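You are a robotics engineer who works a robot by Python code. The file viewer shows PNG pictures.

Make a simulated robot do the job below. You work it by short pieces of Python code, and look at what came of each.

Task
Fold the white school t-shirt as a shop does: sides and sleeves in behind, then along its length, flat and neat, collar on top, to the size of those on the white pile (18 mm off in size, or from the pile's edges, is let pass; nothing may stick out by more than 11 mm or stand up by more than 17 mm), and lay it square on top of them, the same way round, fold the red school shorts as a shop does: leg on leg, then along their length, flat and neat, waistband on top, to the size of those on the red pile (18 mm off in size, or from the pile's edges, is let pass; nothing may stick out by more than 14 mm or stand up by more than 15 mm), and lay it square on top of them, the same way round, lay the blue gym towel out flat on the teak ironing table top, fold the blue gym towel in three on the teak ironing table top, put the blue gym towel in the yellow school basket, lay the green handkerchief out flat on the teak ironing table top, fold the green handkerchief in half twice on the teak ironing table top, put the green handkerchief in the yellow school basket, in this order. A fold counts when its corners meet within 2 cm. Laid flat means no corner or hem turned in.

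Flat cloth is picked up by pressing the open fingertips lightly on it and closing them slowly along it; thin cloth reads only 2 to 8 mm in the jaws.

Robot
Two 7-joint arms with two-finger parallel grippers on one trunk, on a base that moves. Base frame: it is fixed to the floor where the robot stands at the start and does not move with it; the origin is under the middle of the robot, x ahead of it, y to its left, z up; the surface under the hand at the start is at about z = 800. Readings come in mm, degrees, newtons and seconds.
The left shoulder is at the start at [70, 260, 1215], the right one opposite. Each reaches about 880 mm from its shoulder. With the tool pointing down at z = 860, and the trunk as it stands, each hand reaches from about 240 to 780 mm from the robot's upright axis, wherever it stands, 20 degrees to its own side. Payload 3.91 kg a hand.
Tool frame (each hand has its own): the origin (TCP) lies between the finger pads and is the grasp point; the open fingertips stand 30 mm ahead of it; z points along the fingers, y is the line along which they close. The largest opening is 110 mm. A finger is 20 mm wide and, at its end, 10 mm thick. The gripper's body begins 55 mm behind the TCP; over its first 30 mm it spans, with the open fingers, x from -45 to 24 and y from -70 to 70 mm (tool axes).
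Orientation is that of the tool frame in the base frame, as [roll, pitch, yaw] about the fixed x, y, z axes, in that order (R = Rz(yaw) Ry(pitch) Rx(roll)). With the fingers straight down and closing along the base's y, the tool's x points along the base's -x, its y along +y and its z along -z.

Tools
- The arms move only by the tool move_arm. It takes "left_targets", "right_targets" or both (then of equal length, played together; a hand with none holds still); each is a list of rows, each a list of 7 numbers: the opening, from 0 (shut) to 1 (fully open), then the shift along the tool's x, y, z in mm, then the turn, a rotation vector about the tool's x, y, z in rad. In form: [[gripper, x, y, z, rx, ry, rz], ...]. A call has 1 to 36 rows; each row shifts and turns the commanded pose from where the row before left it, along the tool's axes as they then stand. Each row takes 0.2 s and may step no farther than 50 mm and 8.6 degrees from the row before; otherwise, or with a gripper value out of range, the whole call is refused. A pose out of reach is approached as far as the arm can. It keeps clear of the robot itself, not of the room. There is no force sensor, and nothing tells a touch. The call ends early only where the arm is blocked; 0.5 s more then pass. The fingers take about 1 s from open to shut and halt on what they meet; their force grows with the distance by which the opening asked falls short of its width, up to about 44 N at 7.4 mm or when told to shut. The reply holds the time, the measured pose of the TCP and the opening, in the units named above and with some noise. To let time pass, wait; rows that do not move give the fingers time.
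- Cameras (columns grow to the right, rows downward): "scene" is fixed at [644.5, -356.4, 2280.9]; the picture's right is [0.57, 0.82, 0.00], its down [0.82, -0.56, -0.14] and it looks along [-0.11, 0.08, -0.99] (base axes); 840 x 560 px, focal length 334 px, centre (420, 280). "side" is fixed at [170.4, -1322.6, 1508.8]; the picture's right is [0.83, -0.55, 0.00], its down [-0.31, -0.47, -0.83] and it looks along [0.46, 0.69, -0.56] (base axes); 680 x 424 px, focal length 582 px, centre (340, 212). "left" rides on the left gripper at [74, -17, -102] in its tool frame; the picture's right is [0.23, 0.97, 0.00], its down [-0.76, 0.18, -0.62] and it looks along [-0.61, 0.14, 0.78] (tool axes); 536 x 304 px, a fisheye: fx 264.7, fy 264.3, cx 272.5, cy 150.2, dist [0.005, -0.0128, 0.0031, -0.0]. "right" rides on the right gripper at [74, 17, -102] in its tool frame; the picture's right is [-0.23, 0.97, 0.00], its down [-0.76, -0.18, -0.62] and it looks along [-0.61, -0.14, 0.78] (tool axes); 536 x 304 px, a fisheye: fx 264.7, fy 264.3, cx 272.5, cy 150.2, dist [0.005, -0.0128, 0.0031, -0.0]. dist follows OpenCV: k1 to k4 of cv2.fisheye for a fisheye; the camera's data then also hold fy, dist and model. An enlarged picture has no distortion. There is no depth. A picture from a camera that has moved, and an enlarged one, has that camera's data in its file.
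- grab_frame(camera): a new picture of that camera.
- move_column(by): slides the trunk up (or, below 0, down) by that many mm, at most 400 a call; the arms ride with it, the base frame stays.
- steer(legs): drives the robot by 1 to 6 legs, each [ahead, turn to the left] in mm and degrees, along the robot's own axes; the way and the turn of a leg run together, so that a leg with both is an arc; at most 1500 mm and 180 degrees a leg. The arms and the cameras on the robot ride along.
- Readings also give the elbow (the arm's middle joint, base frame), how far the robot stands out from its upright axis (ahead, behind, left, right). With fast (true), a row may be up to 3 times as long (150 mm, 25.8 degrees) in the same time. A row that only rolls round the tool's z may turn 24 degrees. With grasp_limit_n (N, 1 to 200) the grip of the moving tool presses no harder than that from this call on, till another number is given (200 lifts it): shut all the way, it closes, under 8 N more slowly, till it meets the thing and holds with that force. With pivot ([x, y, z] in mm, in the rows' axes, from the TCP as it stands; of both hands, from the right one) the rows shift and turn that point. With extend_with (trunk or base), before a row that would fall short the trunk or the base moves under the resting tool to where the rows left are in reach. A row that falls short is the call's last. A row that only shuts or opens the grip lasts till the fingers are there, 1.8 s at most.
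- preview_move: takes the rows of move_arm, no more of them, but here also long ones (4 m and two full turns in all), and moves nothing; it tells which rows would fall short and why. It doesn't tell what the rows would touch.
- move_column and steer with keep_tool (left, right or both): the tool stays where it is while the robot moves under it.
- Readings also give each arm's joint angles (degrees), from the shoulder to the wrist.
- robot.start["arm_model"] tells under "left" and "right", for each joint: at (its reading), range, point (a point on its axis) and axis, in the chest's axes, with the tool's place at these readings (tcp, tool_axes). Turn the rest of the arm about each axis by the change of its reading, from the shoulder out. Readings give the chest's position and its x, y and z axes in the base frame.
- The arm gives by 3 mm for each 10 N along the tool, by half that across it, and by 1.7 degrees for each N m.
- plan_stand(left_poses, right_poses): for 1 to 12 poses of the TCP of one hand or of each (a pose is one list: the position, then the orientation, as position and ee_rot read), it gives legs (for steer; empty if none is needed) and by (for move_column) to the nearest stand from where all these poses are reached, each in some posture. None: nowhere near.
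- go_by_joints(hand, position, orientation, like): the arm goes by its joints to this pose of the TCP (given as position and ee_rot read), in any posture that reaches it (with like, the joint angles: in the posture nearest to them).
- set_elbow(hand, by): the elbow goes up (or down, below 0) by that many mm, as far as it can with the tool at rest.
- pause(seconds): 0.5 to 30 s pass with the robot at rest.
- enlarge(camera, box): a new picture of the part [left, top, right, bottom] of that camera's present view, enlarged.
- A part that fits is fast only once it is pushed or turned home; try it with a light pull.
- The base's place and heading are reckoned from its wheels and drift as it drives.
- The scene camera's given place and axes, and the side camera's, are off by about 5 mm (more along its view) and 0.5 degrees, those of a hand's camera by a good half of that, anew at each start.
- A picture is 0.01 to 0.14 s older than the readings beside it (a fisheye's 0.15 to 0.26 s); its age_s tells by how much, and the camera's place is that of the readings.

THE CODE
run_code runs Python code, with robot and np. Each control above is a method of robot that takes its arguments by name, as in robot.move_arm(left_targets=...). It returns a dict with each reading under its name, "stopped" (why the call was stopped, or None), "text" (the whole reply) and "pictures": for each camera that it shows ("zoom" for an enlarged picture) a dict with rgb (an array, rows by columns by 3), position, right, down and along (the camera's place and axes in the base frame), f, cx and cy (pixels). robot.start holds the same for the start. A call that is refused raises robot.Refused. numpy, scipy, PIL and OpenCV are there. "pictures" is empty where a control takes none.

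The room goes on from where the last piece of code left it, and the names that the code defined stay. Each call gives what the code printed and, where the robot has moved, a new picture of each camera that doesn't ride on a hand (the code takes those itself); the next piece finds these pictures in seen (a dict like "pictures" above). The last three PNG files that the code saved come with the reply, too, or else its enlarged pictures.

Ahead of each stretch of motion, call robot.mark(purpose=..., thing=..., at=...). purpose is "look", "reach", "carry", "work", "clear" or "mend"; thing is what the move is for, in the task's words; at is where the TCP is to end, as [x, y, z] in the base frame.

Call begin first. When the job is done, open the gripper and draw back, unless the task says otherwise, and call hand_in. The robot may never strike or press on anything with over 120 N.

Request:
begin()

```text
The code runs in /workdir/runs/start0.
t: 0.0
left_position: [313.3, 51.0, 1139.1]
left_ee_rot: [180.0, 0.0, -179.9]
left_finger_gap: 109.8
left_joint angles: [117.8, 7.5, -74.3, 132.6, -83.7, 32.8, -139.1]
left_elbow: [400.4, 280.1, 1398.3]
right_position: [510.3, -339.8, 1069.5]
right_ee_rot: [180.0, 0.1, -180.0]
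right_finger_gap: 110.0
right_joint angles: [119.1, 43.6, -112.1, 104.1, -83.6, 19.7, 147.5]
right_elbow: [330.1, -499.2, 1347.5]
trunk travel left (down, up): [-725.0, 215.0]
robot x, y, heading: [3.1, -4.7, -0.1]
stands out: [563.0, 284.0, 359.0, 579.0]
chest position: [-0.5, -0.3, 1215.5]
chest axes: [[1.0, 0.0, -0.0002], [0.0, 1.0, 0.0001], [0.0002, -0.0001, 1.0]]
at 0 s; pictures: scene, side
```

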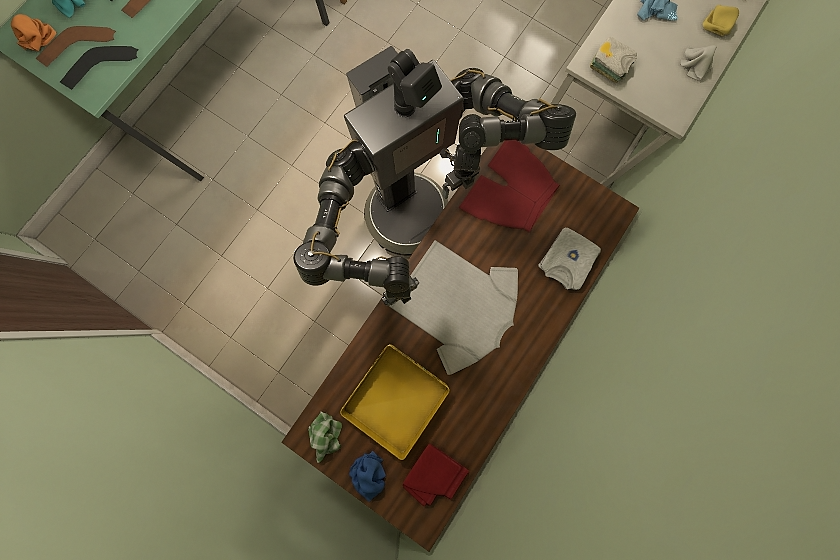

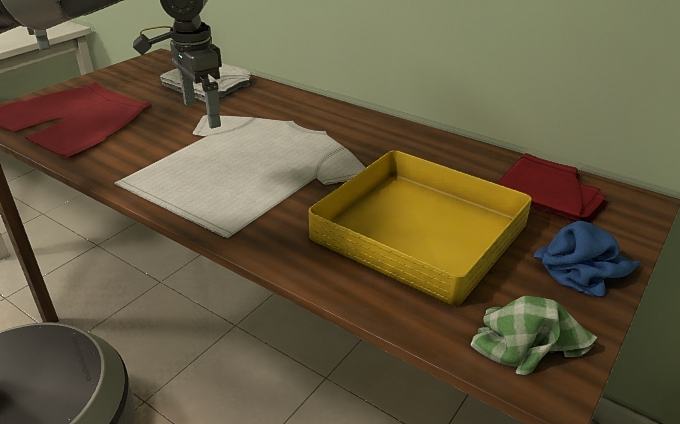

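```python
import numpy as np, cv2, json
from PIL import Image
print(robot.start.keys())
for k,v in robot.start.items():
    if k not in('pictures','text'): print(k,v)
for k,p in robot.start['pictures'].items():
    print(k,{a:(b if a!='rgb' else b.shape) for a,b in p.items()})
print([m for m in dir(robot) if not m.startswith('_')])
z=robot.enlarge(camera='scene',box=[370,220,540,390])
p=z['pictures']['zoom'];print({a:(b if a!='rgb' else b.shape) for a,b in p.items()})
z2=robot.enlarge(camera='scene',box=[520,210,620,310])
z3=robot.enlarge(camera='scene',box=[390,430,490,530])
```

```text
dict_keys(['stopped', 'text', 't', 'left_position', 'left_ee_rot', 'left_finger_gap', 'left_joint angles', 'left_elbow', 'right_position', 'right_ee_rot', 'right_finger_gap', 'right_joint angles', 'right_elbow', 'trunk travel left (down, up)', 'robot x, y, heading', 'stands out', 'chest position', 'chest axes', 'pictures', 'arm_model'])
stopped None
t 0.0
left_position [313.3, 51.0, 1139.1]
left_ee_rot [180.0, 0.0, -179.9]
left_finger_gap 109.8
left_joint angles [117.8, 7.5, -74.3, 132.6, -83.7, 32.8, -139.1]
left_elbow [400.4, 280.1, 1398.3]
right_position [510.3, -339.8, 1069.5]
right_ee_rot [180.0, 0.1, -180.0]
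right_finger_gap 110.0
right_joint angles [119.1, 43.6, -112.1, 104.1, -83.6, 19.7, 147.5]
right_elbow [330.1, -499.2, 1347.5]
trunk travel left (down, up) [-725.0, 215.0]
robot x, y, heading [3.1, -4.7, -0.1]
stands out [563.0, 284.0, 359.0, 579.0]
chest position [-0.5, -0.3, 1215.5]
chest axes [[1.0, 0.0, -0.0002], [0.0, 1.0, 0.0001], [0.0002, -0.0001, 1.0]]
arm_model {'left': {'at': [117.79, 7.46, -74.26, 132.59, -83.65, 32.82, -139.06], 'range': [[-66.0, 170.0], [-23.0, 147.0], [-147.0, 147.0], [2.0, 144.0], [-84.0, 84.0], [-115.0, 115.0], [-172.0, 172.0]], 'point': [[69.8, 188.0, 0.1], [69.8, 260.3, 0.0], [169.4, 275.1, 52.5], [401.2, 279.9, 184.3], [280.4, 79.4, 179.5], [312.2, 51.9, 114.3], [312.3, 51.9, 59.3]], 'axis': [[0.0, -1.0, 0.0001], [-0.4663, 0.0001, 0.8846], [-0.8771, -0.13, -0.4623], [0.48, -0.2691, -0.835], [-0.635, 0.5501, -0.5423], [0.6546, 0.756, 0.0002], [-0.0005, 0.0001, 1.0]], 'slides': [False, False, False, False, False, False, False], 'tcp': [312.3, 51.9, -75.7], 'tool_axes': [[-1.0, -0.001, -0.0005], [-0.001, 1.0, -0.0001], [0.0005, -0.0001, -1.0]]}, 'right': {'at': [119.08, 43.58, -112.14, 104.08, -83.65, 19.7, 147.54], 'range': [[-66.0, 170.0], [-23.0, 147.0], [-147.0, 147.0], [2.0, 144.0], [-84.0, 84.0], [-115.0, 115.0], [-172.0, 172.0]], 'point': [[69.8, -187.6, 0.1], [69.8, -260.0, 0.1], [141.7, -338.2, 40.1], [332.3, -500.0, 132.9], [488.0, -325.7, 119.2], [510.1, -339.7, 46.2], [510.1, -339.7, -8.8]], 'axis': [[0.0, -1.0, 0.0001], [0.4862, -0.0001, -0.8738], [0.633, -0.6893, 0.3523], [-0.2234, 0.2731, 0.9357], [0.7944, -0.5053, 0.3371], [0.5367, 0.8438, 0.0], [0.0001, 0.0, -1.0]], 'slides': [False, False, False, False, False, False, False], 'tcp': [510.1, -339.7, -143.8], 'tool_axes': [[-1.0, 0.0, -0.0001], [0.0, 1.0, 0.0], [0.0001, 0.0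, -1.0]]}}
scene {'position': array([ 644.5, -356.4, 2280.9]), 'right': array([0.5661, 0.8243, 0.    ]), 'down': array([ 0.8167, -0.5608, -0.1362]), 'along': array([-0.1123,  0.0771, -0.9907]), 'f': 333.8, 'cx': 420.0, 'cy': 280.0, 'age_s': 0.026, 'rgb': (560, 840, 3)}
right {'position': array([ 436.9, -322.4, 1174.6]), 'right': array([ 2.279e-01,  9.736e-01, -7.000e-04]), 'down': array([ 0.7611, -0.1778,  0.6239]), 'along': array([ 0.6073, -0.1427, -0.7816]), 'f': 264.7, 'cx': 272.5, 'cy': 150.2, 'fy': 264.3, 'dist': array([ 0.005 , -0.0128,  0.0031, -0.    ]), 'model': 'fisheye', 'age_s': 0.188, 'rgb': (304, 536, 3)}
left {'position': array([ 238.7,   34.7, 1242.4]), 'right': array([-0.2286,  0.9735, -0.001 ]), 'down': array([0.7604, 0.1793, 0.6241]), 'along': array([ 0.6078,  0.1419, -0.7813]), 'f': 264.7, 'cx': 272.5, 'cy': 150.2, 'fy': 264.3, 'dist': array([ 0.005 , -0.0128,  0.0031, -0.    ]), 'model': 'fisheye', 'age_s': 0.174, 'rgb': (304, 536, 3)}
side {'position': array([  170.4, -1322.6,  1508.8]), 'right': array([ 0.8344, -0.5511,  0.    ]), 'down': array([-0.3097, -0.4689, -0.8272]), 'along': array([ 0.4559,  0.6902, -0.5619]), 'f': 582.5, 'cx': 340.0, 'cy': 212.0, 'age_s': 0.04, 'rgb': (424, 680, 3)}
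['Refused', 'start']
{'position': array([ 644.5, -356.4, 2280.9]), 'right': array([0.5661, 0.8243, 0.    ]), 'down': array([ 0.8167, -0.5608, -0.1362]), 'along': array([-0.1123,  0.0771, -0.9907]), 'f': 1099.6, 'cx': 304.7, 'cy': 197.6, 'age_s': 0.026, 'rgb': (560, 840, 3)}
at 0 s; pictures: 002_zoom.png, 003_zoom.png, 004_zoom.png
```

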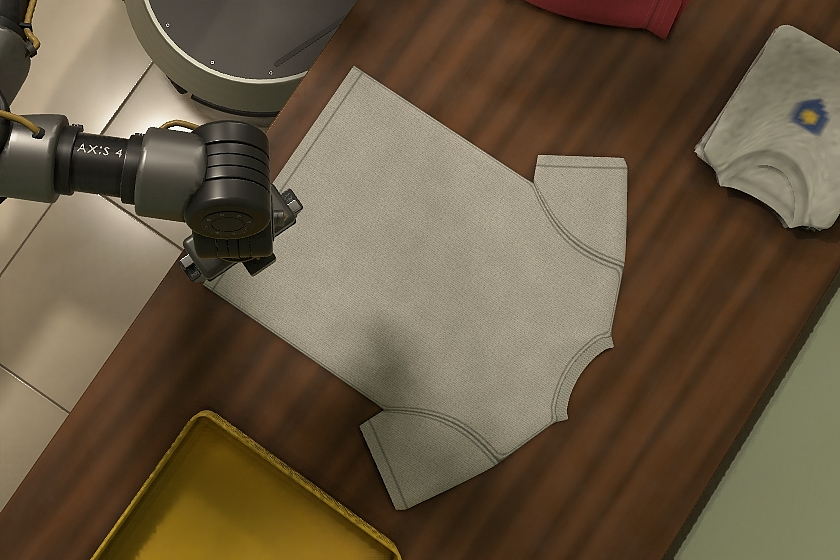

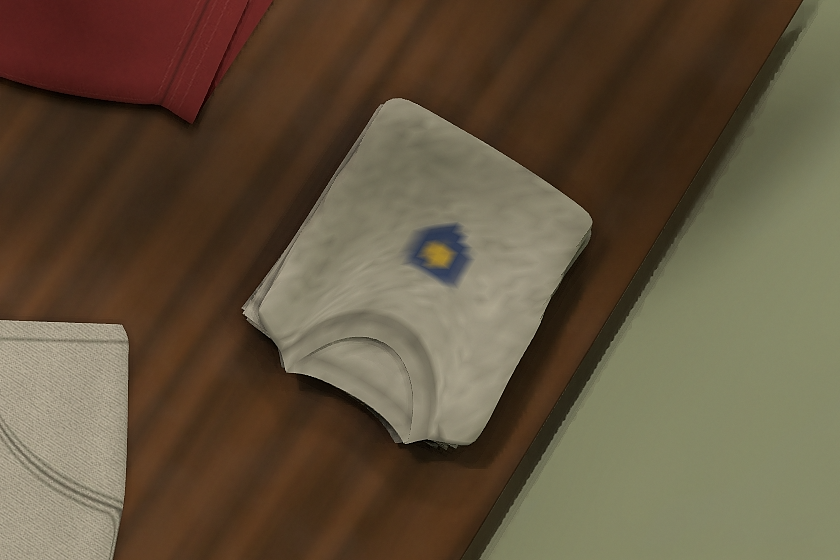

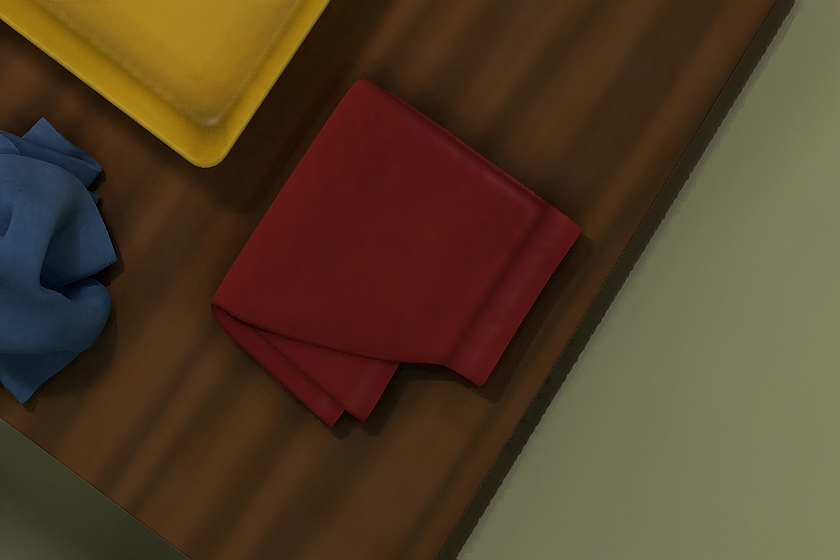

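```python
def proj(p,P):
    P=np.asarray(P,float); d=P-p['position']
    x=d@p['right']; y=d@p['down']; z=d@p['along']
    if p.get('model')=='fisheye':
        r=np.hypot(x,y); th=np.arctan2(r,z); k=p['dist']
        td=th*(1+k[0]*th**2+k[1]*th**4+k[2]*th**6+k[3]*th**8)
        s=td/np.maximum(r,1e-9)
        return np.stack([p['cx']+p['f']*x*s,p['cy']+p['fy']*y*s],-1)
    return np.stack([p['cx']+p['f']*x/z,p['cy']+p['f']*y/z],-1)
def ray(p,u,v):
    if p.get('model')=='fisheye':
        a=(u-p['cx'])/p['f']; b=(v-p['cy'])/p['fy']; td=np.hypot(a,b); th=td;k=p['dist']
        for i in range(20): th=td/(1+k[0]*th**2+k[1]*th**4+k[2]*th**6+k[3]*th**8)
        s=np.sin(th)/max(td,1e-9)
        d=a*s*p['right']+b*s*p['down']+np.cos(th)*p['along']
    else:
        d=(u-p['cx'])/p['f']*p['right']+(v-p['cy'])/p['f']*p['down']+p['along']
    return d/np.linalg.norm(d)
def unproj(p,u,v,z=800):
    d=ray(p,u,v); return p['position']+d*(z-p['position'][2])/d[2]
def tri(obs):
    A=np.zeros((3,3));b=np.zeros(3)
    for p,u,v in obs:
        d=ray(p,u,v);M=np.eye(3)-np.outer(d,d);A+=M;b+=M@p['position']
    X=np.linalg.solve(A,b)
    return X,[float(np.linalg.norm(np.cross(X-p['position'],ray(p,u,v)))) for p,u,v in obs]
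def ortho(p,x0,x1,y0,y1,z=800,s=1.0,grid=50,gain=1.0):
    # picture: up = +x, left = +y
    H=int((x1-x0)*s);W=int((y1-y0)*s)
    xs=x1-(np.arange(H)+.5)/s; ys=y1-(np.arange(W)+.5)/s
    X,Y=np.meshgrid(xs,ys,indexing='ij')
    uv=proj(p,np.stack([X,Y,np.full_like(X,z)],-1)).astype(np.float32)
    im=cv2.remap(np.ascontiguousarray(p['rgb']),uv[...,0]-.5,uv[...,1]-.5,cv2.INTER_CUBIC)
    im=np.clip(im*float(gain),0,255).astype(np.uint8)
    if grid:
        ov=im.copy()
        for x in range(int(np.ceil(x0/grid)*grid),int(x1)+1,grid):
            r=int(round((x1-x)*s)); cv2.line(ov,(0,r),(W,r),(0,255,255),1)
        for y in range(int(np.ceil(y0/grid)*grid),int(y1)+1,grid):
            c=int(round((y1-y)*s)); cv2.line(ov,(c,0),(c,H),(0,255,255),1)
        im=cv2.addWeighted(im,.78,ov,.22,0)
        for x in range(int(np.ceil(x0/grid)*grid),int(x1)+1,grid):
            r=int(round((x1-x)*s)); cv2.putText(im,str(x),(2,r-2),cv2.FONT_HERSHEY_SIMPLEX,.4,(255,255,0),1)
        for y in range(int(np.ceil(y0/grid)*grid),int(y1)+1,grid):
            c=int(round((y1-y)*s)); cv2.putText(im,str(y),(c+2,12),cv2.FONT_HERSHEY_SIMPLEX,.4,(255,255,0),1)
    return im
def save(im,n): Image.fromarray(im).save(n+'.png')
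def zoomworld(cam,x0,x1,y0,y1,z=800):
    p=robot.start['pictures'][cam]
    uv=proj(p,[[x,y,z] for x in(x0,x1) for y in (y0,y1)])
    H,W=p['rgb'].shape[:2]
    b=[max(0,uv[:,0].min()),max(0,uv[:,1].min()),min(W,uv[:,0].max()),min(H,uv[:,1].max())]
    return robot.enlarge(camera=cam,box=[int(round(a)) for a in b])['pictures']['zoom']
def top(x0,x1,y0,y1,z=800,s=2,name='top',grid=50,gain=1.3,cam='scene'):
    p=zoomworld(cam,x0,x1,y0,y1,z); im=ortho(p,x0,x1,y0,y1,z,s,grid,gain); 
    if name: save(im,name)
    return p
S0=robot.start['pictures']
pa=top(150,1150,-1400,800,s=.7,grid=100,name='all')
save(ortho(S0['side'],150,1150,-1400,800,s=.7,grid=100),'allside')
save(np.vstack([S0['left']['rgb'],S0['right']['rgb']]),'hands')
```

```text
at 0 s; pictures: all.png, allside.png, hands.png
```

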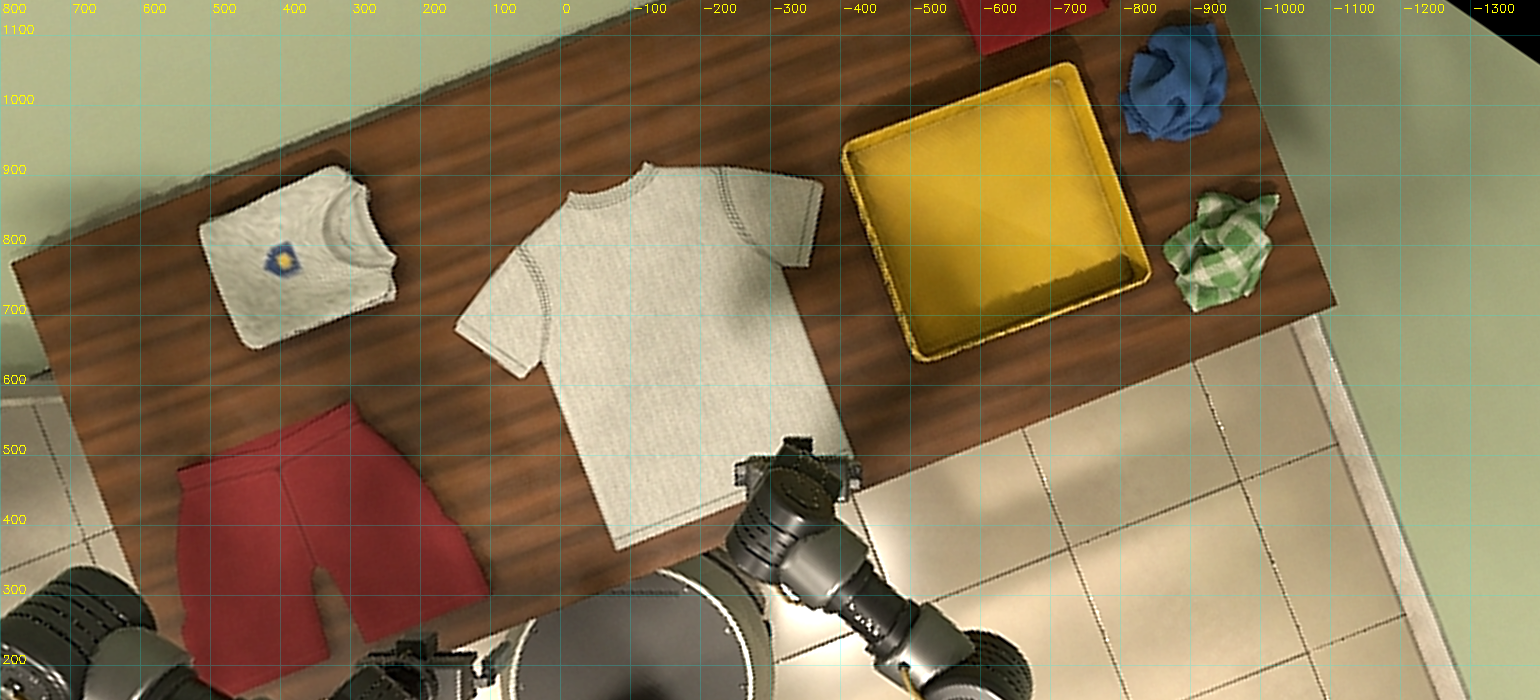

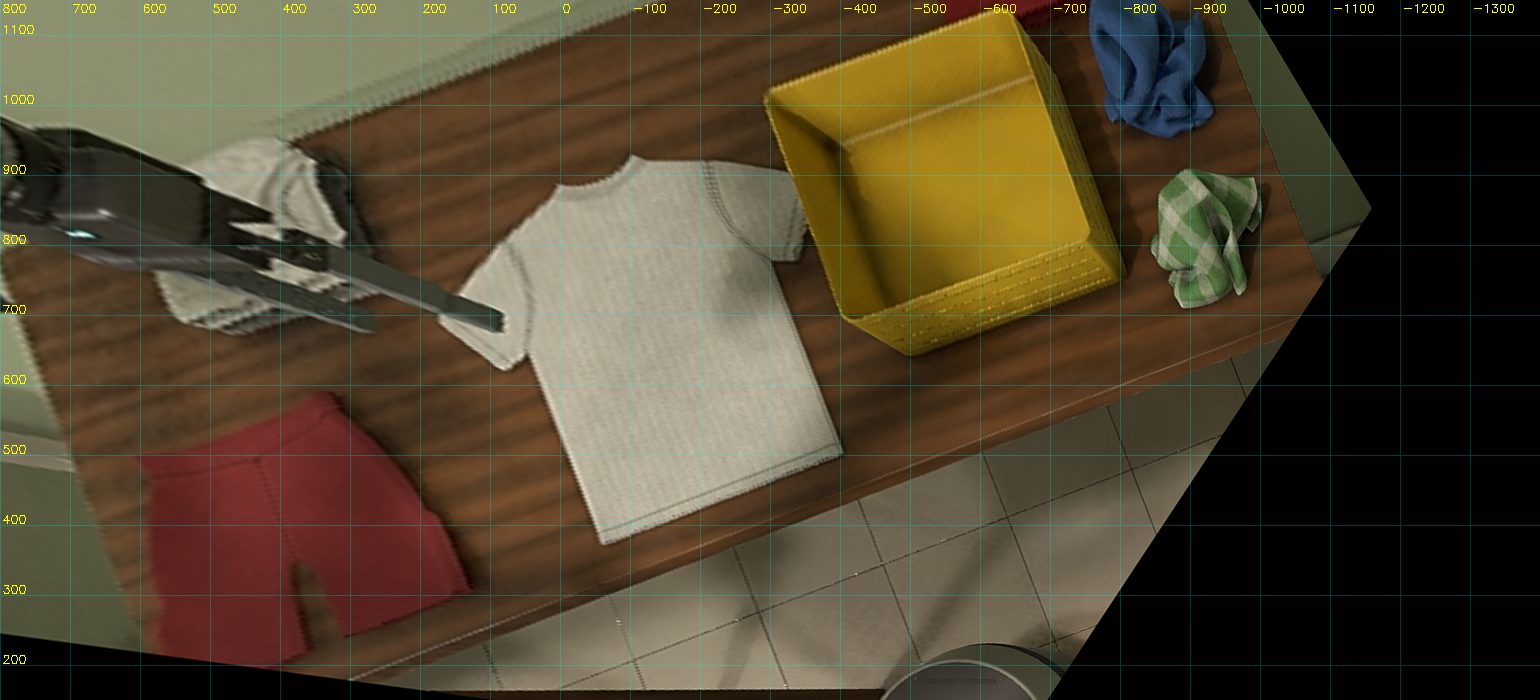

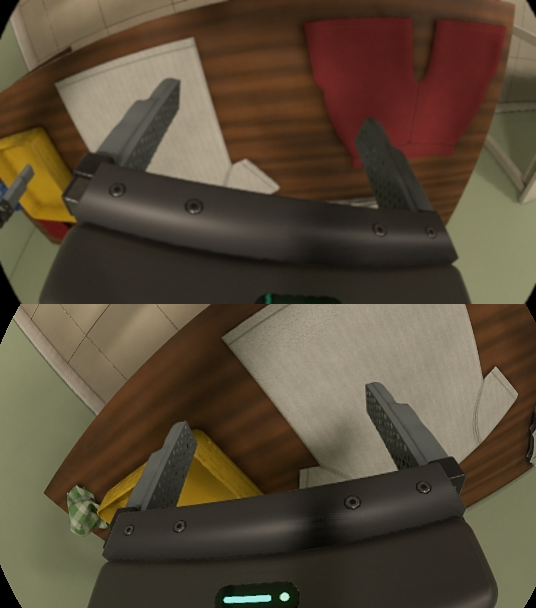

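```python
Z={}
Z['side_wp']=robot.enlarge(camera='side',box=[150,45,270,120])['pictures']['zoom']
Z['side_rp']=robot.enlarge(camera='side',box=[490,135,620,230])['pictures']['zoom']
Z['scene_sh']=robot.enlarge(camera='scene',box=[450,130,570,240])['pictures']['zoom']
```

```text
at 0 s; pictures: 006_zoom.png, 007_zoom.png, 008_zoom.png
```

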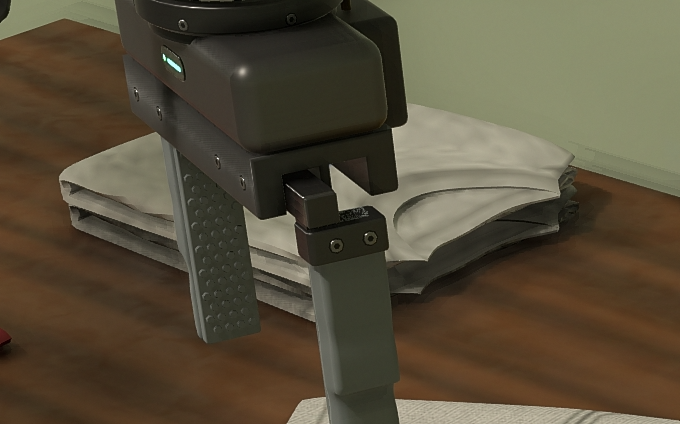

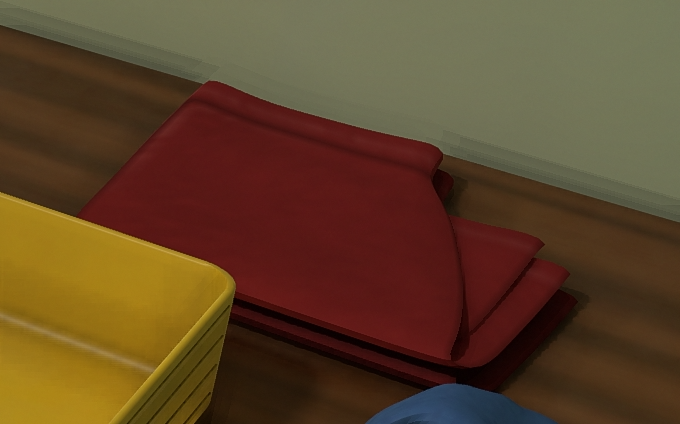

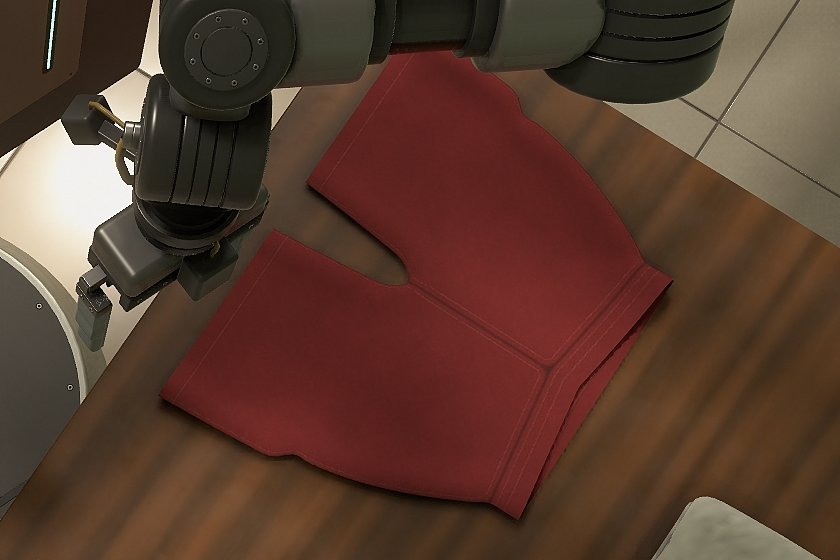

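```python
Z['side_tw']=robot.enlarge(camera='side',box=[450,210,680,385])['pictures']['zoom']
Z['scene_tw']=robot.enlarge(camera='scene',box=[290,400,410,510])['pictures']['zoom']
Z['side_shirt']=robot.enlarge(camera='side',box=[100,90,390,250])['pictures']['zoom']
```

```text
at 0 s; pictures: 009_zoom.png, 010_zoom.png, 011_zoom.png
```

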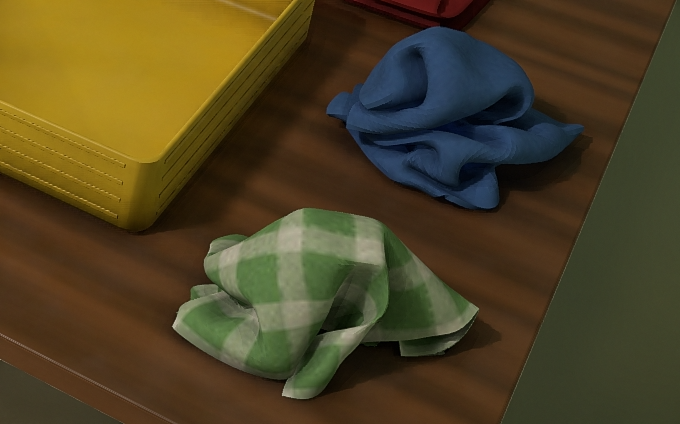

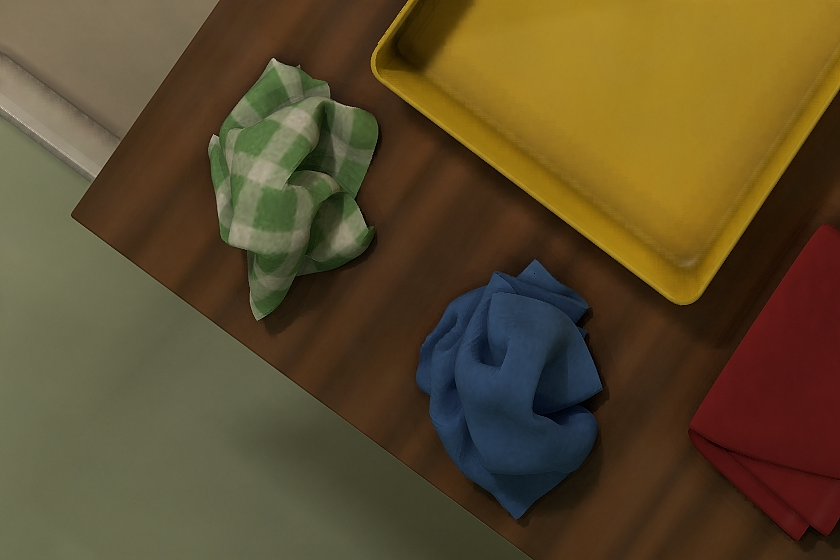

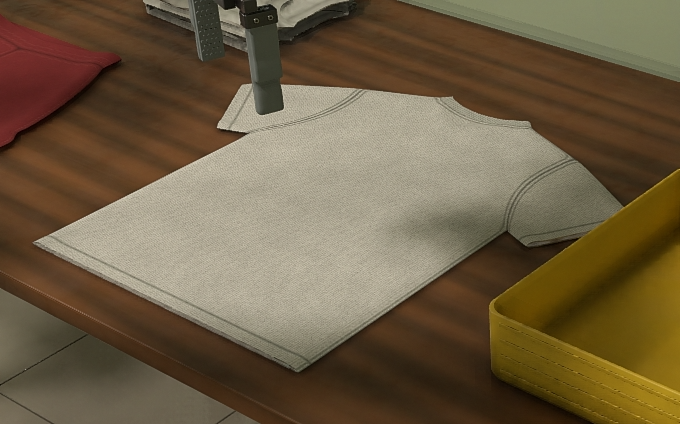

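```python
Z['L0a']=robot.enlarge(camera='left',box=[40,20,300,200])['pictures']['zoom']
Z['L0b']=robot.enlarge(camera='left',box=[280,0,530,180])['pictures']['zoom']
Z['R0a']=robot.enlarge(camera='right',box=[200,0,530,200])['pictures']['zoom']
for k in('L0a','L0b','R0a'): print({a:(b if a!='rgb' else b.shape) for a,b in Z[k].items()})
Z['scene_shirt']=z['pictures']['zoom'];Z['scene_wp']=z2['pictures']['zoom'];Z['scene_rp']=z3['pictures']['zoom']
```

```text
{'position': array([ 238.7,   34.7, 1242.4]), 'right': array([-0.2286,  0.9735, -0.001 ]), 'down': array([0.7604, 0.1793, 0.6241]), 'along': array([ 0.6078,  0.1419, -0.7813]), 'f': 355.3, 'cx': 495.4, 'cy': 359.8, 'age_s': 0.174, 'rgb': (536, 536, 3)}
{'position': array([ 238.7,   34.7, 1242.4]), 'right': array([-0.2286,  0.9735, -0.001 ]), 'down': array([0.7604, 0.1793, 0.6241]), 'along': array([ 0.6078,  0.1419, -0.7813]), 'f': 231.2, 'cx': 39.8, 'cy': 495.8, 'age_s': 0.174, 'rgb': (536, 536, 3)}
{'position': array([ 436.9, -322.4, 1174.6]), 'right': array([ 2.279e-01,  9.736e-01, -7.000e-04]), 'down': array([ 0.7611, -0.1778,  0.6239]), 'along': array([ 0.6073, -0.1427, -0.7816]), 'f': 217.7, 'cx': 68.9, 'cy': 466.7, 'age_s': 0.188, 'rgb': (536, 536, 3)}
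at 0 s; pictures: 012_zoom.png, 013_zoom.png, 014_zoom.png
```

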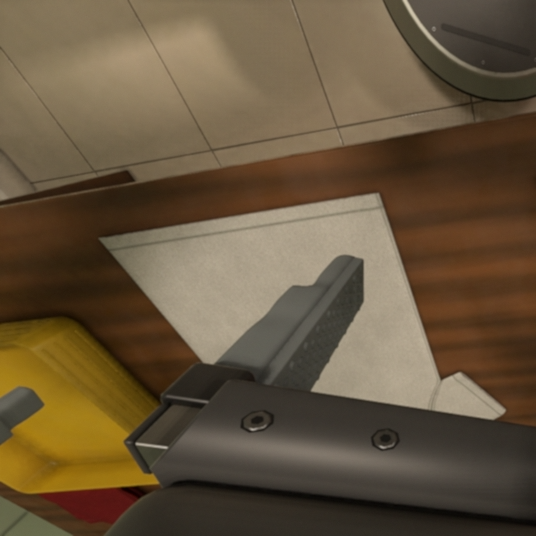

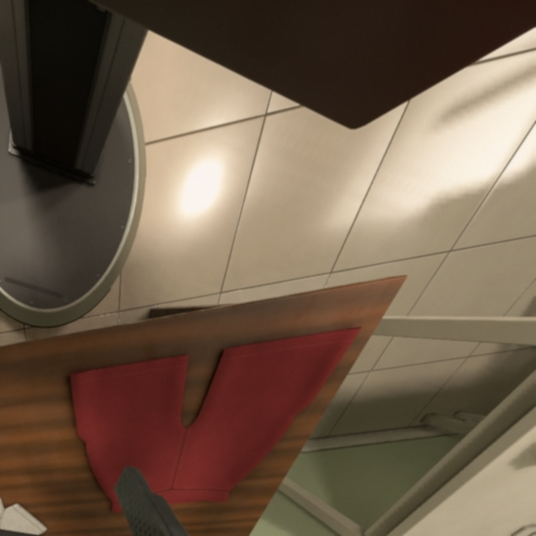

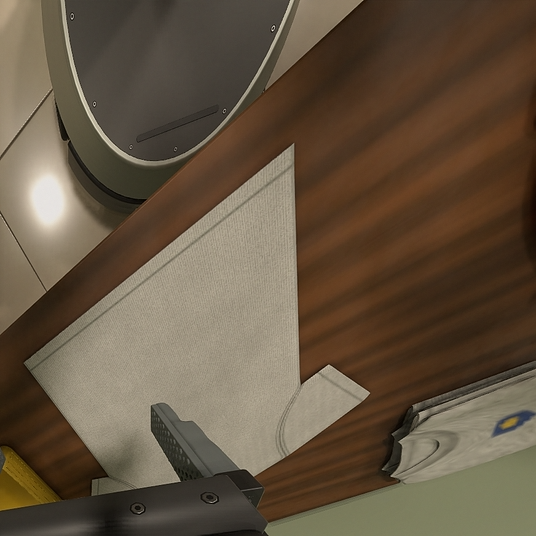

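```python
from scipy.optimize import least_squares
from scipy.spatial.transform import Rotation as Rot
Z['scene0']=S0['scene'];Z['side0']=S0['side']
camof=lambda k:{'sc':'scene','si':'side','L0':'left','R0':'right'}[k[:2]]
obs={
'HL':[('scene_shirt',357,66),('side_shirt',33,243),('L0a',379.5,193),('R0a',294,143)],
'HR':[('side_shirt',298,372),('L0a',99,238),('R0a',24,362)],
'AL':[('scene_shirt',533,183),('L0a',441,379),('R0a',300,385)],
'SLl':[('scene_shirt',538,155),('side_shirt',217,127),('L0a',461,372),('R0a',329,364)],
'SLu':[('scene_shirt',626,157),('side_shirt',243,84),('L0a',507,411),('R0a',370,394)],
'CL':[('scene_shirt',613,348),('side_shirt',453,97)],
'CR':[('scene_shirt',567,420),('side_shirt',529,122)],
'SRl':[('scene_shirt',360,426),('side_shirt',526,247),('R0a',92,479)],
'AR':[('scene_shirt',383,409),('side_shirt',506,231)],
'p1':[('scene_sh',160,396),('L0b',71,375),('side0',68,157)],
'p2':[('scene_sh',275,228),('L0b',187,355),('side0',25,137)],
'p3':[('scene_sh',307,183),('L0b',224,348)],
'pw':[('scene_sh',518,519),('side_shirt',122,58)],
'g1':[('scene_tw',258,320),('side_tw',479,309)],
'b1':[('scene_tw',518,518),('side_tw',584,127)],
'r1':[('scene_rp',581,229),('side_rp',211,81)],
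'r2':[('scene_rp',364,421),('side_rp',545,243)],
'r3':[('scene_rp',333,427),('side_rp',570,274)],
'tfl':[('scene0',639,208),('side0',163,49)],
}
flat=['HL','HR','AL','SLl','SLu','CL','CR','SRl','AR']
known=[((500.3,-284.8,1039.5),'side_wp',205,342),((520.3,-284.8,1039.5),'side_wp',261,332)]
cams=['scene','side','left','right']
def corr(p,c):
    q=dict(p);R=Rot.from_rotvec(c[3:]).as_matrix()
    q['position']=p['position']+c[:3]
    for k in('right','down','along'): q[k]=R@p[k]
    return q
names=list(obs)
X0=np.array([tri([(Z[k],u,v) for k,u,v in obs[n]])[0] for n in names])
def res(x):
    C={c:x[6*i:6*i+6] for i,c in enumerate(cams)};zt=x[24];X=x[25:].reshape(-1,3);r=[]
    for c in cams:
        s=1 if c in('scene','side') else .6
        r+=list(C[c][:3]/(5*s))+list(C[c][3:]/np.radians(.5*s*.7))
    for n,P in zip(names,X):
        for k,u,v in obs[n]: r+=list((proj(corr(Z[k],C[camof(k)]),P)-[u,v])/1.2)
        if n in flat: r.append((P[2]-zt)/1.5)
    for P,k,u,v in known: r+=list((proj(corr(Z[k],C[camof(k)]),P)-[u,v])/6)
    return np.array(r)
sol=least_squares(res,np.r_[np.zeros(24),803,X0.ravel()],loss='soft_l1',x_scale=np.r_[np.tile([1,1,1,.002,.002,.002],4),1,np.ones(X0.size)])
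np.set_printoptions(precision=2,suppress=True,linewidth=160)
cov=np.linalg.inv(sol.jac.T@sol.jac);sd=np.sqrt(np.diag(cov))
for i,c in enumerate(cams): print(c,sol.x[6*i:6*i+3],np.degrees(sol.x[6*i+3:6*i+6]))
print('z',sol.x[24],sd[24],'rms',np.sqrt(np.mean(sol.fun**2)))
for n,P,s in zip(names,sol.x[25:].reshape(-1,3),sd[25:].reshape(-1,3)): print(n,P,s)
CAL={c:sol.x[6*i:6*i+6] for i,c in enumerate(cams)}
```

```text
scene [0.28 1.74 0.11] [ 0.17 -0.18 -0.22]
side [ 2.72 -1.01 -0.78] [-0.25 -0.04  0.13]
left [-0.76 -0.44 -1.79] [ 0.03  0.13 -0.22]
right [-2.42  0.41  1.11] [0.04 0.05 0.06]
z 799.1854390907083 2.3458248185121215 rms 0.431707922999066
HL [370.33 -72.5  798.61] [1.77 2.56 2.38]
HR [ 501.66 -412.06  798.97] [1.87 2.45 2.35]
AL [642.32  33.75 798.67] [2.42 3.06 2.68]
SLl [615.59  63.4  800.24] [2.25 3.21 2.63]
SLu [686.79 158.96 799.28] [2.48 3.46 2.6 ]
CL [882.62 -10.48 798.99] [2.82 3.54 2.69]
CR [ 923.11 -116.97  799.28] [2.96 3.42 2.67]
SRl [ 774.14 -347.08  799.45] [2.45 2.7  2.51]
AR [ 773.61 -309.79  799.31] [2.47 2.88 2.55]
p1 [308.29 104.36 803.3 ] [2.14 3.28 4.08]
p2 [237.52 284.91 800.82] [2.5  4.37 4.94]
p3 [215.06 341.49 788.7 ] [3.1  6.42 9.77]
pw [584.5  300.9  804.65] [2.54 4.06 3.53]
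g1 [  868.08 -1007.48   827.78] [3.79 3.12 3.5 ]
b1 [1114.77 -923.74  812.3 ] [4.3  3.38 3.76]
r1 [1247.62 -521.91  822.16] [4.05 3.44 3.47]
r2 [1263.19 -726.    819.5 ] [4.34 3.45 3.67]
r3 [1255.14 -747.55  815.64] [4.37 3.45 3.69]
tfl [786.44 796.05 790.77] [ 5.73 11.27  7.84]
at 0 s; pictures: none, as the robot has not moved
```

```python
def cp(p,cam):
    if cam in('scene','side'): return corr(p,CAL[cam])
    return p
ZT=798.
a=unproj(cp(Z['scene_tw'],'scene'),71,216,ZT); b=unproj(cp(S0['scene'],'scene'),639,208,ZT); c=unproj(cp(S0['scene'],'scene'),430,551,ZT)
print(a,b,c, np.degrees(np.arctan2(*(c-a)[[1,0]])), np.degrees(np.arctan2(*(b-c)[[1,0]]))-90)
TH=np.radians(21.1)
RT=np.array([[np.cos(TH),-np.sin(TH),0],[np.sin(TH),np.cos(TH),0],[0,0,1]])
def W(p): return np.asarray(p,float)@RT.T   # table -> base
def T(p): return np.asarray(p,float)@RT     # base -> table
def tcam(p,cam):
    q=dict(cp(p,cam))
    for k in('position','right','down','along'): q[k]=T(q[k])
    return q
def zoomT(cam,x0,x1,y0,y1,z=ZT):
    p=tcam(S0[cam],cam)
    uv=proj(p,[[x,y,z] for x in(x0,x1) for y in (y0,y1)])
    H,W_=p['rgb'].shape[:2]
    b=[max(0,uv[:,0].min()),max(0,uv[:,1].min()),min(W_,uv[:,0].max()),min(H,uv[:,1].max())]
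    return tcam(robot.enlarge(camera=cam,box=[int(round(a)) for a in b])['pictures']['zoom'],cam)
def top(x0,x1,y0,y1,z=ZT,s=2,name='top',grid=50,gain=1.3,cam='scene'):
    p=zoomT(cam,x0,x1,y0,y1,z); im=ortho(p,x0,x1,y0,y1,z,s,grid,gain)
    if name: save(im,name)
    return p
print(T(a),T(b),T(c))
for n,P in zip(names,sol.x[25:].reshape(-1,3)): print(n,T(P))
top(200,1050,-1350,550,s=.8,grid=100,name='all')
save(ortho(tcam(Z['scene_shirt'],'scene'),280,880,-700,-50,ZT,1.6),'shirt')
save(ortho(tcam(Z['scene_wp'],'scene'),720,1000,-80,280,835,3,grid=20,gain=1.4),'wp')
```

```text
[  716.76 -1104.2    798.  ] [782.14 792.16 798.  ] [1412.58 -829.45  798.  ] 21.546631547746617 21.245052533677793
[  271.19 -1288.19   798.  ] [1014.87  457.49  798.  ] [ 1019.28 -1282.36   798.  ]
HL [ 319.4  -200.96  798.61]
HR [ 319.69 -565.03  798.97]
AL [ 611.4  -199.75  798.67]
SLl [ 597.14 -162.46  800.24]
SLu [697.97 -98.94 799.28]
CL [ 819.67 -327.52  798.99]
CR [ 819.1  -441.45  799.28]
SRl [ 597.29 -602.5   799.45]
AR [ 610.22 -567.52  799.31]
p1 [325.19 -13.62 803.3 ]
p2 [324.16 180.3  800.82]
p3 [323.57 241.17 788.7 ]
pw [653.64  70.31 804.65]
g1 [  447.19 -1252.44   827.78]
b1 [  707.48 -1263.12   812.3 ]
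r1 [ 976.09 -936.05  822.16]
r2 [  917.14 -1132.07   819.5 ]
r3 [  901.87 -1149.28   815.64]
tfl [1020.29  459.56  790.77]
at 0 s; pictures: all.png, shirt.png, wp.png
```

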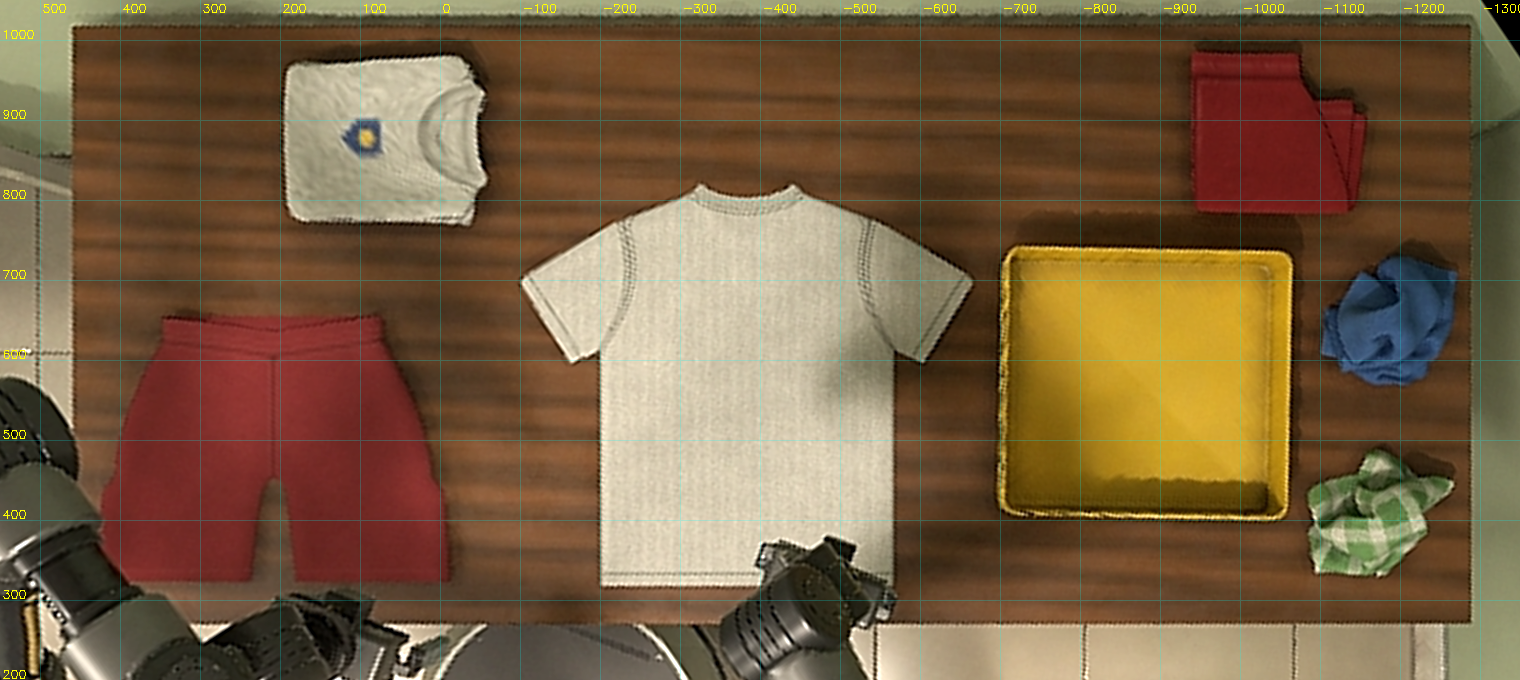

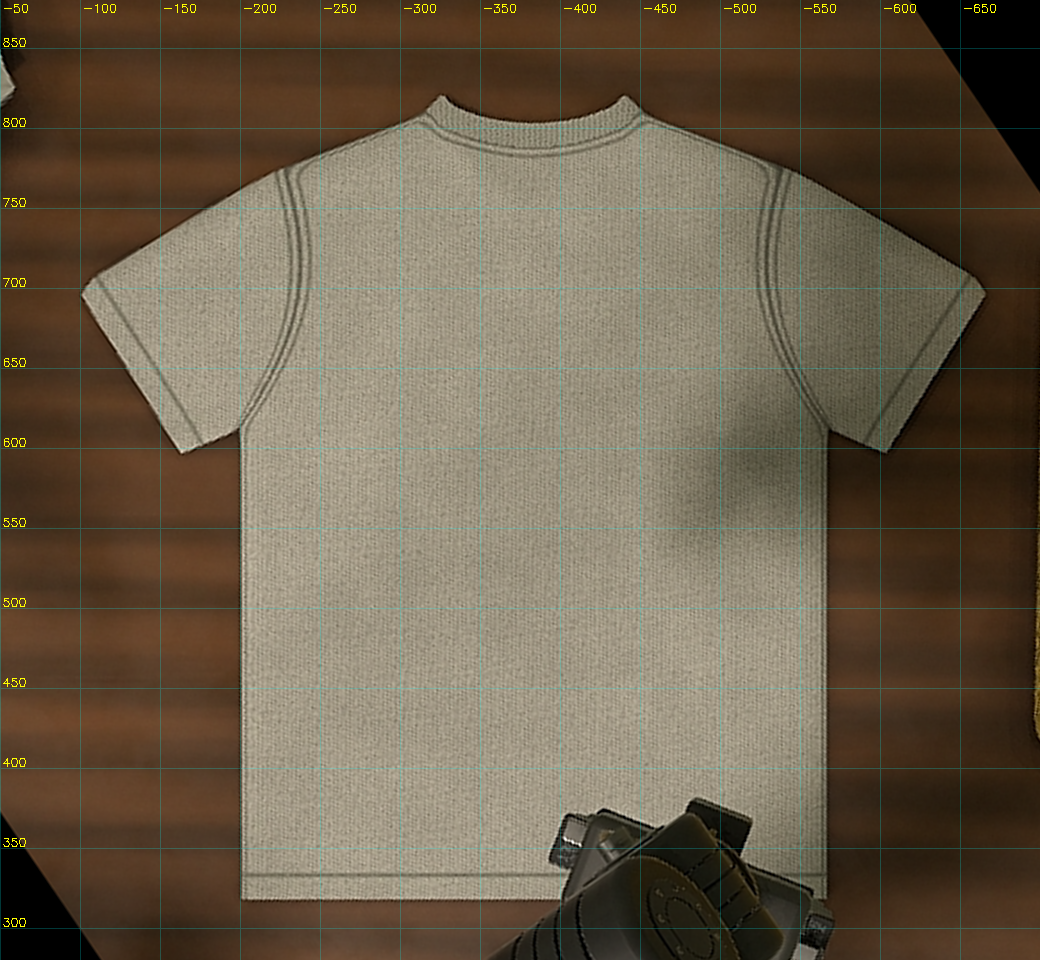

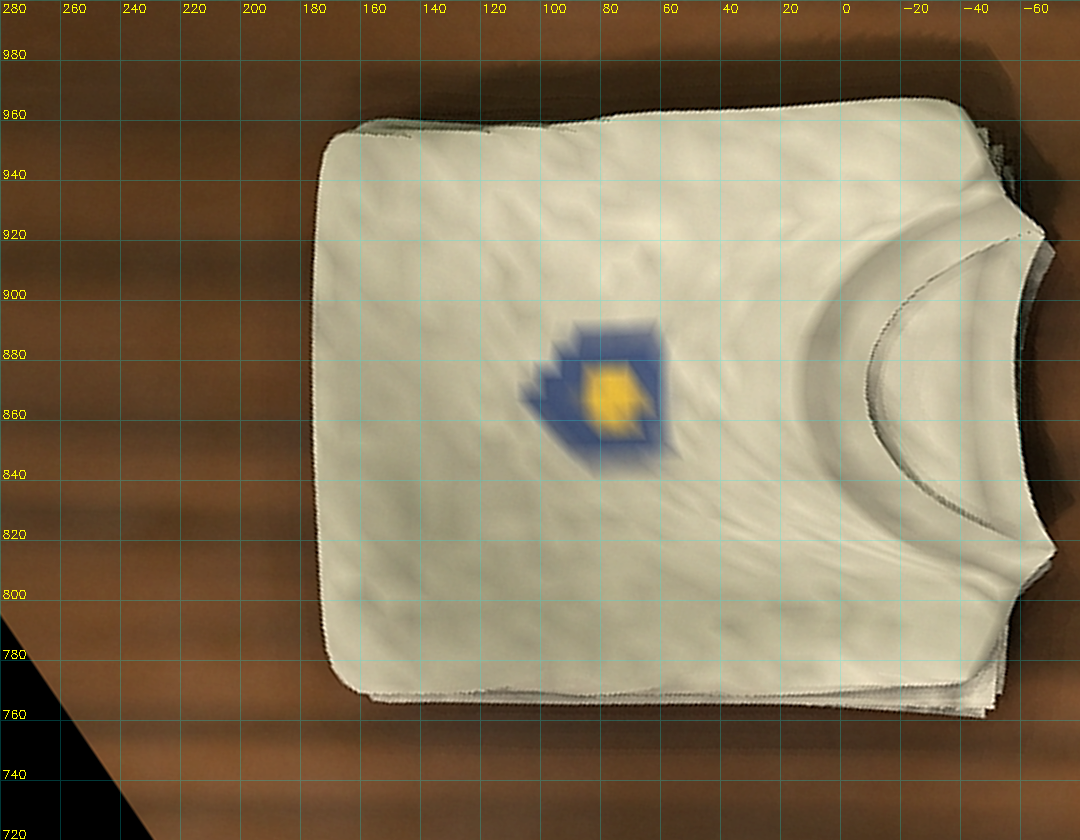

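```python
sw=tcam(Z['scene_wp'],'scene');dw=tcam(Z['side_wp'],'side');r0=tcam(corr(Z['R0a'],CAL['right']),'right')
print(tri([(sw,287,372),(dw,428,259),(r0,398,437)]))
print(tri([(sw,287,372),(dw,428,259)]))
print(tri([(sw,410,443),(dw,559,188)]))
print(tri([(sw,437,256),(r0,511,424)]))
print(tri([(sw,390,99),(dw,60,178)]))
sr=tcam(Z['scene_rp'],'scene');dr=tcam(Z['side_rp'],'side')
print(tri([(sr,581,229),(dr,211,81)]),tri([(sr,481,387),(dr,442,153)]),tri([(sr,214,303),(dr,452,358)]))
save(ortho(sr,740,1020,-1200,-880,820,3,grid=20,gain=2),'rp')
save(ortho(tcam(Z['scene_sh'],'scene'),280,700,-50,470,802,2,grid=20,gain=1.8),'sh')
Z['R0b']=robot.enlarge(camera='right',box=[500,80,536,170])['pictures']['zoom']
save(Z['R0b']['rgb'],'r0b')
```

```text
(array([819.27, -64.5 , 820.46]), [2.3092737503784777, 3.9602318706157367, 5.368049855349863])
(array([819.35, -68.18, 824.66]), [0.15889195111196794, 0.15889195111189827])
(array([926.96, -62.87, 828.48]), [0.4428277399925605, 0.4428277399926456])
(array([866.34,  75.49, 834.62]), [0.9711508772385277, 0.9711508772383857])
(array([771.43, 165.37, 830.94]), [0.37753722803924117, 0.3775372280391711])
(array([ 975.98, -935.73,  821.98]), [1.048438155999868, 1.0484381560002098]) (array([  973.49, -1064.23,   821.86]), [0.8177246826316277, 0.8177246826314394]) (array([  781.57, -1126.08,   823.42]), [0.02405520459590131, 0.024055204595642806])
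at 0 s; pictures: rp.png, sh.png, r0b.png
```

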